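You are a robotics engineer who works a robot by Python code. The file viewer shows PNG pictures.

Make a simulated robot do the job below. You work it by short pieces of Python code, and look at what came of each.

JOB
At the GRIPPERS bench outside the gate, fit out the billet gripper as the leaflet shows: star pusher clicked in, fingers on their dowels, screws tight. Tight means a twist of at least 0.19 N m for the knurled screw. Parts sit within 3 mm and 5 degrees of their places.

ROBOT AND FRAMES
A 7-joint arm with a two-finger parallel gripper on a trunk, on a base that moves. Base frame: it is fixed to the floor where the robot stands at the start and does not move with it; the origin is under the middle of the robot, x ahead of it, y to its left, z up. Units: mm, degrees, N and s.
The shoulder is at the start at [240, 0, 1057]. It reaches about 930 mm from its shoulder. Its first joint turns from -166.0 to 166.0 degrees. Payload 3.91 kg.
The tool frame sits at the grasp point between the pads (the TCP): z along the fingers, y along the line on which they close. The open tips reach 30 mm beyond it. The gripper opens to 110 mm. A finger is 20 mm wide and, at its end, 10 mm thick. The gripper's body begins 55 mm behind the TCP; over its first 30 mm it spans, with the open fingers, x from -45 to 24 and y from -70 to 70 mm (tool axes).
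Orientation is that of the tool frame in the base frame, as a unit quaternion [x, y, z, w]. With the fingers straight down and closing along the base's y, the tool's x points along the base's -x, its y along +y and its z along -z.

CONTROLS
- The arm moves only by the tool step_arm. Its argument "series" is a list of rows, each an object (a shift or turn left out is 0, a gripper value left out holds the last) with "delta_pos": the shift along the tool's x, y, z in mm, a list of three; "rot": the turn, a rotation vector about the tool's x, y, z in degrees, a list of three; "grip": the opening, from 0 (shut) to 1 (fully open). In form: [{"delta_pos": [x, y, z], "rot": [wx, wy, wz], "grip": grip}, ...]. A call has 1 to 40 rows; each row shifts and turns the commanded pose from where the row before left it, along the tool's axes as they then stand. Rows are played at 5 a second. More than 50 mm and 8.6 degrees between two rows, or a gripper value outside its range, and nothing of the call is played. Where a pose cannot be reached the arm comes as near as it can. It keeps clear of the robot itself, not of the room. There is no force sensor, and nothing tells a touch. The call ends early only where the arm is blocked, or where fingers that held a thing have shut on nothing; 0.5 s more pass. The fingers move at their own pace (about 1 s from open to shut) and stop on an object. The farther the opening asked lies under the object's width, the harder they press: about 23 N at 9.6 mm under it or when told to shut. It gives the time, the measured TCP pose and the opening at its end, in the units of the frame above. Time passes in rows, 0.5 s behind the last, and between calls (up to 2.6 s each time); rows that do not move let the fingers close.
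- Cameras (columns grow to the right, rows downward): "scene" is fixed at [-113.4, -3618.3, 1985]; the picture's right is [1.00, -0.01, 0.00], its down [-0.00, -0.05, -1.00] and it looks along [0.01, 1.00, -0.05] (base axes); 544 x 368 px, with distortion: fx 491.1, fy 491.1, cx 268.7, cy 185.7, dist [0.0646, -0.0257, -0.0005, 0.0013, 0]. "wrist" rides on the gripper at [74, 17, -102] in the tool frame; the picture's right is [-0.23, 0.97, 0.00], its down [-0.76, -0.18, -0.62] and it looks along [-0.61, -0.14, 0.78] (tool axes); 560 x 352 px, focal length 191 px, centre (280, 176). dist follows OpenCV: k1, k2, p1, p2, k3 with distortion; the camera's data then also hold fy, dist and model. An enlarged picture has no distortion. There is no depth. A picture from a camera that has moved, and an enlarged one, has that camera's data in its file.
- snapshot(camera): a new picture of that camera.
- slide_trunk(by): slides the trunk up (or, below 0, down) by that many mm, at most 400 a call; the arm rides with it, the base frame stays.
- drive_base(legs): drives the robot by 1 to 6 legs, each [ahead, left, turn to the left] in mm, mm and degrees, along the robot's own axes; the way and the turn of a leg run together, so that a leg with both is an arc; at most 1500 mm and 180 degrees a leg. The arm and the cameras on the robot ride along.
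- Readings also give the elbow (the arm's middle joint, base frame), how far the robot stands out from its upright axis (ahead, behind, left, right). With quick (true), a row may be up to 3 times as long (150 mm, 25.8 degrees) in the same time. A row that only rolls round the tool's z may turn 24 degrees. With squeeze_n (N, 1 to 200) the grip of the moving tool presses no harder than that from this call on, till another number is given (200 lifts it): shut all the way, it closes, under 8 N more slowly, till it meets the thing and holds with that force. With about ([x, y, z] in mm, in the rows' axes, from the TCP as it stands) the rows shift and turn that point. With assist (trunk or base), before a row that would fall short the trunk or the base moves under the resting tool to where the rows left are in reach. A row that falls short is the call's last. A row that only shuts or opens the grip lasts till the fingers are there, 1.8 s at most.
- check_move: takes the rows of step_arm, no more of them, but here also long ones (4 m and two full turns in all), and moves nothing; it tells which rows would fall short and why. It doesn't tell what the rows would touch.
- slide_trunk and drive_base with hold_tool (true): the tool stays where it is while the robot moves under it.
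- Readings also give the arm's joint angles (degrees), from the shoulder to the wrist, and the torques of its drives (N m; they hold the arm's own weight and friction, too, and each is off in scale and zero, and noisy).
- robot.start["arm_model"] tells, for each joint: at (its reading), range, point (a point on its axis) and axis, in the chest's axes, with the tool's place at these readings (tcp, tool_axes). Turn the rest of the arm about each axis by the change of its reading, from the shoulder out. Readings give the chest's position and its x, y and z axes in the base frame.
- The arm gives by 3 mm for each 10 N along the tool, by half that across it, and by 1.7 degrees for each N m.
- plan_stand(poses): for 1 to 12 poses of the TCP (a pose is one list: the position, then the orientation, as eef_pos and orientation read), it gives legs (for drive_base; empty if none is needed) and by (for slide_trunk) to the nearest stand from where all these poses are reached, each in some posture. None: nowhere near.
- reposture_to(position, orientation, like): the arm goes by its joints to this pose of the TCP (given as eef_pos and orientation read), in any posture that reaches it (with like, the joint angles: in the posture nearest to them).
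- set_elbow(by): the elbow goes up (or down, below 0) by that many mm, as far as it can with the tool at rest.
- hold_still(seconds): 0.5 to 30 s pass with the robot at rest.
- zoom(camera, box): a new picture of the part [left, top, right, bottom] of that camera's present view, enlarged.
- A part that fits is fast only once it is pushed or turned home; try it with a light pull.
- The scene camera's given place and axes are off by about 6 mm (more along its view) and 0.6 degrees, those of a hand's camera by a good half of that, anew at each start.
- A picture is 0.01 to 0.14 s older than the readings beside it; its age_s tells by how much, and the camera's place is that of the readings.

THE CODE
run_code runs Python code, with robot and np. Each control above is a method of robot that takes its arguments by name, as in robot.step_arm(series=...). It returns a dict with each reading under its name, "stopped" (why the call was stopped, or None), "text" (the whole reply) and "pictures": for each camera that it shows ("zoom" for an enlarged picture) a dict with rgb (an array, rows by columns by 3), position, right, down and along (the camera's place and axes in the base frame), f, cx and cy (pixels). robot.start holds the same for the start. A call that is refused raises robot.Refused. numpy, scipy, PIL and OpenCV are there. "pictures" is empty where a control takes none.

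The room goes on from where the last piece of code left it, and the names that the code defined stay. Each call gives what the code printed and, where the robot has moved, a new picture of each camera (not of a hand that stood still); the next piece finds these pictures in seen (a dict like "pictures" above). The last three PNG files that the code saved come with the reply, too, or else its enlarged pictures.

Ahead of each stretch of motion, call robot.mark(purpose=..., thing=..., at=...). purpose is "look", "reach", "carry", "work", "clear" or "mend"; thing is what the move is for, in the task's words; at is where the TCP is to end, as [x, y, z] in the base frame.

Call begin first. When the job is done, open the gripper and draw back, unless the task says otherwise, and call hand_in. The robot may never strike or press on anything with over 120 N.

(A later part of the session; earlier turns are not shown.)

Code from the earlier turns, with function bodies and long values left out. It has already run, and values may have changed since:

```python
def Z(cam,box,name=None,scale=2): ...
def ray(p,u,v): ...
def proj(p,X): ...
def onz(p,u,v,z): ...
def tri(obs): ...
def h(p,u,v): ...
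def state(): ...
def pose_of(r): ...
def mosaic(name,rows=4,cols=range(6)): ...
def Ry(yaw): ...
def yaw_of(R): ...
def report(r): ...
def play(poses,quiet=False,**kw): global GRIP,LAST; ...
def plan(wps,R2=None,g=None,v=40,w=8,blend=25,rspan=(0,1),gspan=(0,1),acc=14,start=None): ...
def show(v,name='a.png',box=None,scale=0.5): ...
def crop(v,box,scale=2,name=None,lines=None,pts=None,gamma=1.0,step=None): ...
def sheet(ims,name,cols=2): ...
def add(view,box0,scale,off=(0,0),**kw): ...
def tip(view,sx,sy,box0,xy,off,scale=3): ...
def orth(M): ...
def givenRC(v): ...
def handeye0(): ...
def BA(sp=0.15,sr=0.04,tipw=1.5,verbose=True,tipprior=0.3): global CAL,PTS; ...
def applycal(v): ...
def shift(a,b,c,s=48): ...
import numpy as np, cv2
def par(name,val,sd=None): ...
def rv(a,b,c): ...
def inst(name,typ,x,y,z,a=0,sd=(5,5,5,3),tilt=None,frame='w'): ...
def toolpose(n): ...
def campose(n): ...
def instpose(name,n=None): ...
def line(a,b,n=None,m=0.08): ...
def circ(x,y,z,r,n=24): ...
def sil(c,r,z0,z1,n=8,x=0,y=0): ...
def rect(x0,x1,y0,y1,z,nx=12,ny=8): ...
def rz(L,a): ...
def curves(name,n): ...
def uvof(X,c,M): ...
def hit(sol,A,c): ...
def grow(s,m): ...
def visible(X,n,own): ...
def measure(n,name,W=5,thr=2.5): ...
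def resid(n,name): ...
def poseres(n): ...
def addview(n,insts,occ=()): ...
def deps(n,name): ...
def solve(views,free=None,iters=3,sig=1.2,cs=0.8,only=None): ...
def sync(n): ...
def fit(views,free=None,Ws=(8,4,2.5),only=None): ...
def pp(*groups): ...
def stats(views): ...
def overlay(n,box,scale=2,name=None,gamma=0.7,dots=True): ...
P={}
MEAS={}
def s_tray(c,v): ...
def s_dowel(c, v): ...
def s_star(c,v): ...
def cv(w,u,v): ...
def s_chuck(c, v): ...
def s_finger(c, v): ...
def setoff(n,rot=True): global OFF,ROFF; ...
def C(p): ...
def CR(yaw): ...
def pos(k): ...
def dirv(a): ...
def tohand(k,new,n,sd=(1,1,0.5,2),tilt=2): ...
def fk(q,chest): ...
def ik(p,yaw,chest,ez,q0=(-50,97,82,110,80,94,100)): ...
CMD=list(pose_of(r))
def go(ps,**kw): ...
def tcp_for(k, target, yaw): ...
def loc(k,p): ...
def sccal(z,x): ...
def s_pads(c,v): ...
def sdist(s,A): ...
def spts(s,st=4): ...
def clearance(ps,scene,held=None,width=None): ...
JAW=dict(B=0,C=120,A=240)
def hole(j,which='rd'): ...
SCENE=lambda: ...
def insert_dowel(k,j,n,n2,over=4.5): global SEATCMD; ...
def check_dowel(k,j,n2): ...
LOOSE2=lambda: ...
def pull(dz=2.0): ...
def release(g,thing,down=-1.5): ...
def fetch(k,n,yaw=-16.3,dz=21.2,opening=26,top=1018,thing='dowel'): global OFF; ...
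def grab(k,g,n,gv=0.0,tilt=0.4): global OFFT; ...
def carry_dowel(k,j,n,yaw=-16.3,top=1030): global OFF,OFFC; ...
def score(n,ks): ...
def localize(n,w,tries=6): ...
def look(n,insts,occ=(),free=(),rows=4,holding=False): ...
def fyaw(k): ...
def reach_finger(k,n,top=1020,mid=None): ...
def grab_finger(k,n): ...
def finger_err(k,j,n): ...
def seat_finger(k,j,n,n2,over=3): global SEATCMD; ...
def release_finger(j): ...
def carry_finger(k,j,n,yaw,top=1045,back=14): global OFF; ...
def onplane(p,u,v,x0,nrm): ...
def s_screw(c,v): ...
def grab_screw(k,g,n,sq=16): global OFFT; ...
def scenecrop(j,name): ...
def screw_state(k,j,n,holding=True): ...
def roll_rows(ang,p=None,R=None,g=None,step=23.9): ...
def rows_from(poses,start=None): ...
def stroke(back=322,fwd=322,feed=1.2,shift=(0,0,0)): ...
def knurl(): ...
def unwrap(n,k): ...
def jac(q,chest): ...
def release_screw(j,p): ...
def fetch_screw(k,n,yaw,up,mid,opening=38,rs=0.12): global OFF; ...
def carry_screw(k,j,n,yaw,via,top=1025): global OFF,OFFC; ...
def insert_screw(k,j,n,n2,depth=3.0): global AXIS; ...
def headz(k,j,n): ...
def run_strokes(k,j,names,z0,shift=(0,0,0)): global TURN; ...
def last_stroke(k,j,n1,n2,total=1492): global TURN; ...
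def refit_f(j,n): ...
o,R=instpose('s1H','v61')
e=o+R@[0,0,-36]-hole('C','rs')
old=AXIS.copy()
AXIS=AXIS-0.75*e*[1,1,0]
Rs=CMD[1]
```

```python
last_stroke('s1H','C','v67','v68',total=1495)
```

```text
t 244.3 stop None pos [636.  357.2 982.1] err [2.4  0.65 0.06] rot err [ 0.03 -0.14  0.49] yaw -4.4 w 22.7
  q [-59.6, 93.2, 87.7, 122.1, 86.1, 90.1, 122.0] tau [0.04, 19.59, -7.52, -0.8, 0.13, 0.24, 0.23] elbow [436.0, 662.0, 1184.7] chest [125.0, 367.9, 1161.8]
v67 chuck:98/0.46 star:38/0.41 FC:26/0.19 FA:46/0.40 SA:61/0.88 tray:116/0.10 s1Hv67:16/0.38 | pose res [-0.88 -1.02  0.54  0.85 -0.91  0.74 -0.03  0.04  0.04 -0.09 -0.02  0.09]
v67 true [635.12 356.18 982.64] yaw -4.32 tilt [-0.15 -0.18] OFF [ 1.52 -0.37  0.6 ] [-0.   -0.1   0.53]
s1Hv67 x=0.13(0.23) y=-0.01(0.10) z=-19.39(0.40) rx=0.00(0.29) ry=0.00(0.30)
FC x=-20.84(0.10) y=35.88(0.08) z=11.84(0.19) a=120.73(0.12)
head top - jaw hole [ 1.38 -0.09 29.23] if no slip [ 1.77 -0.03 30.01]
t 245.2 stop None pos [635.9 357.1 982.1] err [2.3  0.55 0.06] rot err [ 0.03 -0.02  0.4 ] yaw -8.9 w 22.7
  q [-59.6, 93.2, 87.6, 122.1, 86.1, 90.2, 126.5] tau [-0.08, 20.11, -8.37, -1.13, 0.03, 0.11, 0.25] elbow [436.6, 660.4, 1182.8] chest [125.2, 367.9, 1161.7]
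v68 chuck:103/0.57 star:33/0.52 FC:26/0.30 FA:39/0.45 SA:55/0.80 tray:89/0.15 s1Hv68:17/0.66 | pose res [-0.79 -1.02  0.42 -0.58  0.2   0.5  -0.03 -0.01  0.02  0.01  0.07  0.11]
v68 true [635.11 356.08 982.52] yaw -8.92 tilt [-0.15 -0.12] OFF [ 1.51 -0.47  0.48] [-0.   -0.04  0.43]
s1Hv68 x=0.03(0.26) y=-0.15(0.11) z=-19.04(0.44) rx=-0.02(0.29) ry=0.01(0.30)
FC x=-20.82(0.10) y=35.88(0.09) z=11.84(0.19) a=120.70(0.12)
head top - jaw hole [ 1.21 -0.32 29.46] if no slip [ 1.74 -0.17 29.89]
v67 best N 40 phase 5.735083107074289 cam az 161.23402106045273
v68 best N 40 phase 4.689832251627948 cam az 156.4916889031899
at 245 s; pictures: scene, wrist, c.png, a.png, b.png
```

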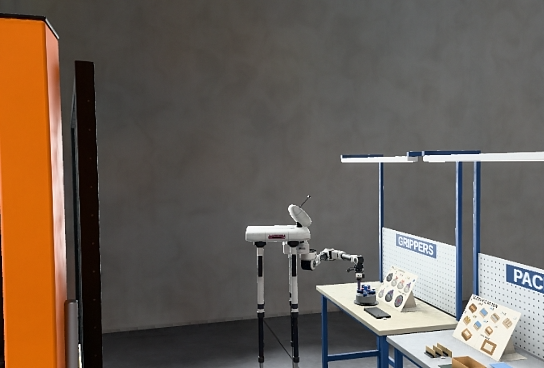

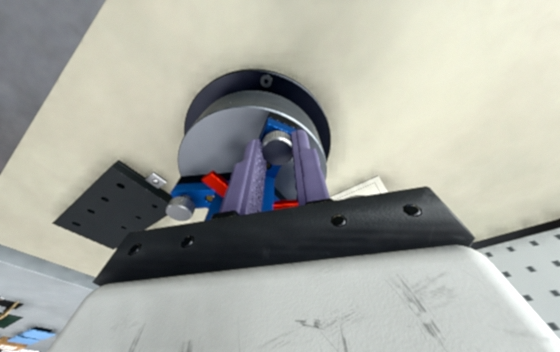

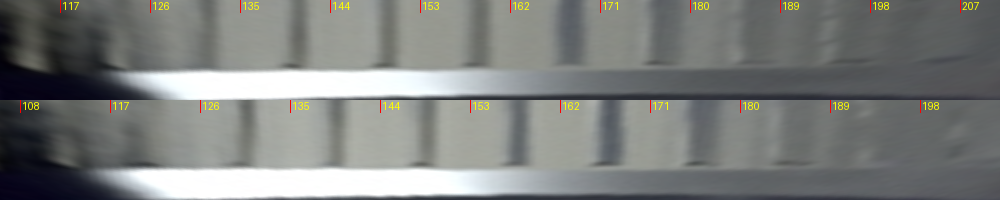

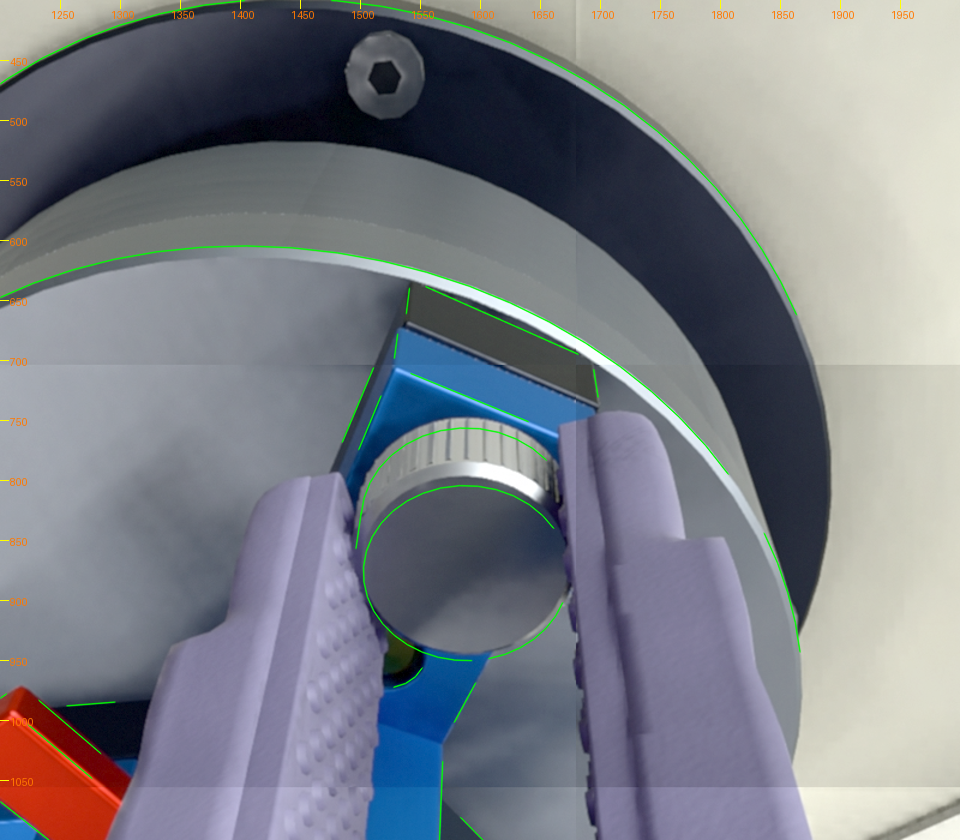

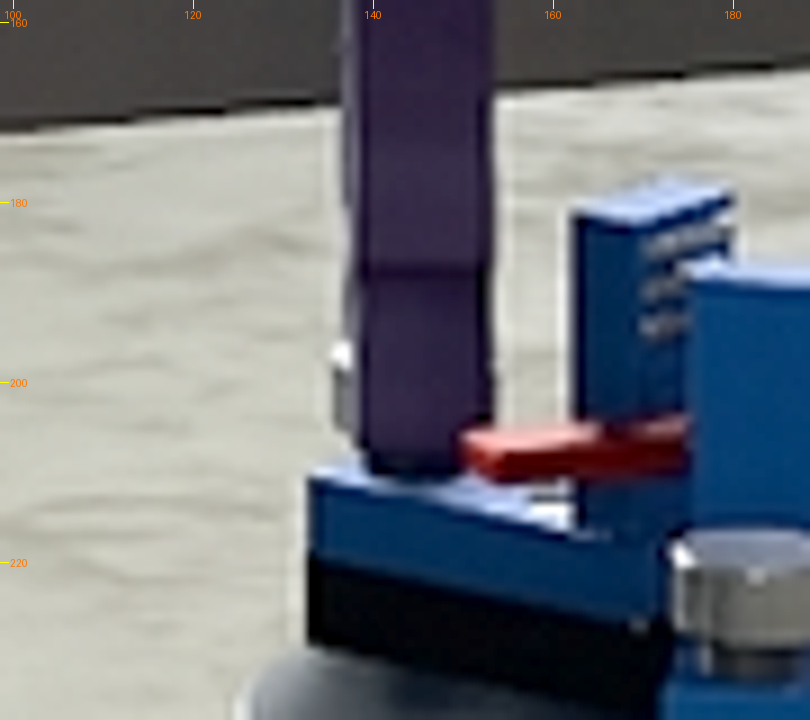

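```python
for n in('v67','v68'):
    k='s1H'+n;par(k+'.x',-1.1,0.5);par(k+'.z',-18.8,1);fit([n],free=[k],only=[k],Ws=(6,3,2));print(instpose(k,n)[0]-hole('C','rs'),len(MEAS[(n,k)][0]))
sheet([unwrap(n,'s1H'+n) for n in('v67','v68')],'c.png',cols=1)
release_screw('C',CMD[0].copy())
OFF=np.array([0.3,-0.3,0.4]);end=np.array([625,325,1095.])
robot.mark(purpose='clear',thing='billet gripper',at=end.tolist())
ps=plan([CMD[0]+[-3,3,60],C(end)],None,g=1.0,gspan=(0.55,1),v=30,acc=8);cl=clearance(ps,SCENE());assert min(cl)>1.5
go(ps)
for j in 'ABC':
    inst('E'+j,'finger',*[P['F%s.%s'%(j,a)] for a in 'xyza'],sd=(1,1,1,2),frame='chuck')
    inst('S'+j,'screw',*(67.87*dirv(JAW[j])+[0,0,29.8]),sd=(1,1,1,None),frame='chuck')
inst('starE','star',0,0,31.6,60,sd=(1,1,1,2),frame='chuck')
fr=['starE','EA','EB','EC','SA','SB','SC']
look('v69',['chuck','tray']+fr,free=fr);pp(*fr)
overlay('v69',[1000,250,2100,1100],1.3,'a.png',dots=False)
sz=Z('scene',[335,262,425,323],'b.png')
```

```text
[ 0.08  0.01 29.52] 51
[ 0.08  0.02 29.56] 50
v67 best N 41 phase 4.27111606417417 cam az 160.98689863322164
v68 best N 41 phase 4.095245544841597 cam az 156.38227175830585
t 246.0 stop None pos [635.9 357.1 982.1] err [2.3  0.55 0.06] rot err [ 0.14 -0.03 -0.17] yaw -9.5 w 31.0
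  q [-59.6, 93.1, 87.6, 122.1, 86.1, 90.2, 127.1] tau [-0.12, 20.63, -9.23, -1.07, 0.03, -0.01, 0.1] elbow [436.6, 660.4, 1182.8] chest [125.2, 367.9, 1161.7]
clear 4:SC 4:SC 15:FC 18:FC 39:FC 62:FC 74:FA
t 247.7 stop None pos [ 626.6  324.8 1094.7] err [ 1.9 -0.5  0.1] rot err [-0.07  0.21 -0.17] yaw -9.5 w 109.8
  q [-55.4, 101.6, 74.8, 118.8, 72.2, 97.3, 123.4] tau [-0.53, 20.07, -8.13, -3.21, 0.0, 0.02, -0.01] elbow [450.7, 637.1, 1244.9] chest [125.1, 367.8, 1161.8]
v69 chuck:151/0.28 tray:99/0.20 starE:97/0.23 EA:86/0.31 EB:58/0.35 EC:100/0.32 SA:64/0.12 SB:57/0.41 SC:62/0.13 pads:50/0.80 | pose res [-0.29 -0.28 -0.03  0.38  0.46 -0.12  0.07  0.01  0.01 -0.05  0.    0.01]
v69 true [ 626.31  324.52 1094.67] yaw -9.51 tilt [-0.15  0.14] OFF [ 1.61 -0.78  0.07] [ 0.    0.22 -0.16]
starE x=0.10(0.15) y=-0.18(0.11) z=31.14(0.33) a=59.87(0.07)
EA x=-20.54(0.18) y=-37.29(0.22) z=11.33(0.48) a=240.51(0.19)
EB x=41.92(0.40) y=-0.39(0.21) z=11.50(0.60) a=-0.58(0.21)
EC x=-20.69(0.15) y=35.61(0.09) z=11.38(0.38) a=120.30(0.13)
SA x=-34.03(0.19) y=-58.91(0.33) z=29.79(0.60)
SB x=67.67(0.48) y=0.09(0.22) z=30.40(0.66)
SC x=-34.06(0.18) y=58.74(0.07) z=29.77(0.57)
at 248 s; pictures: scene, wrist, c.png, a.png, b.png
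```

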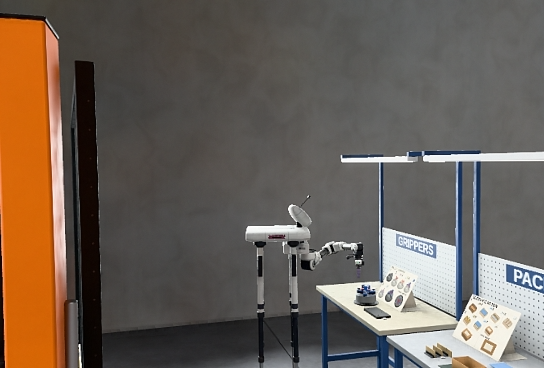

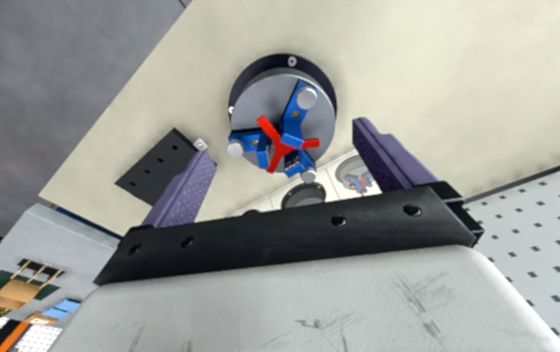

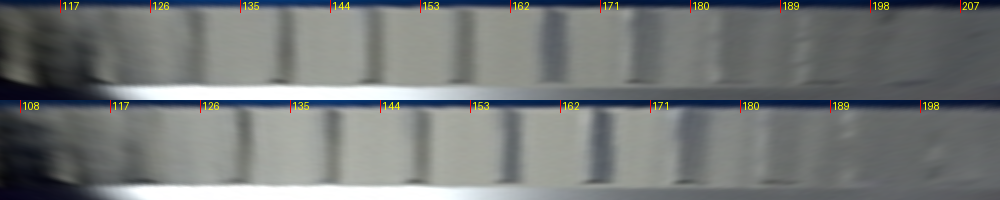

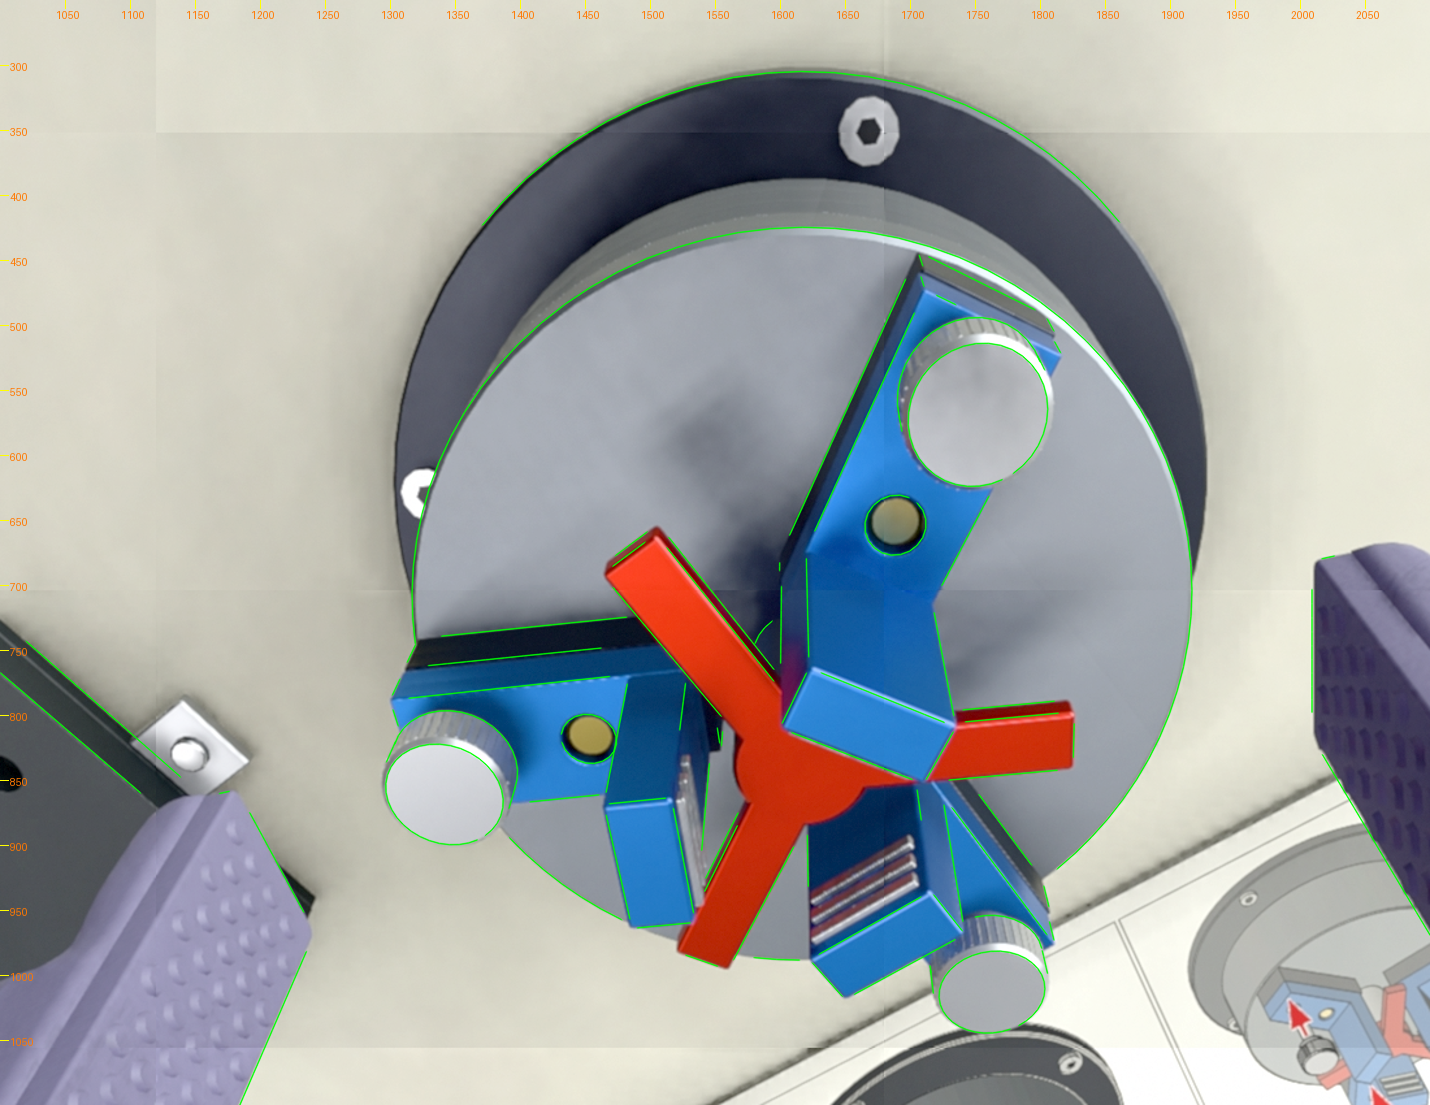

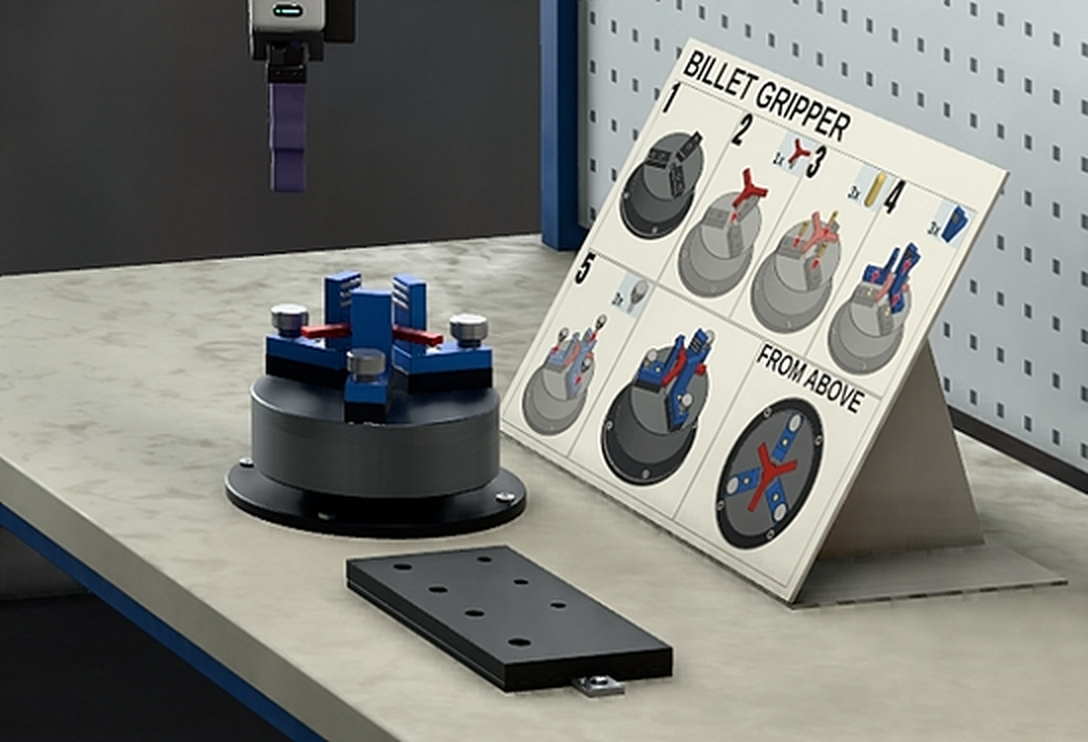

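Request:
hand_in()

```text
Handed in.
```

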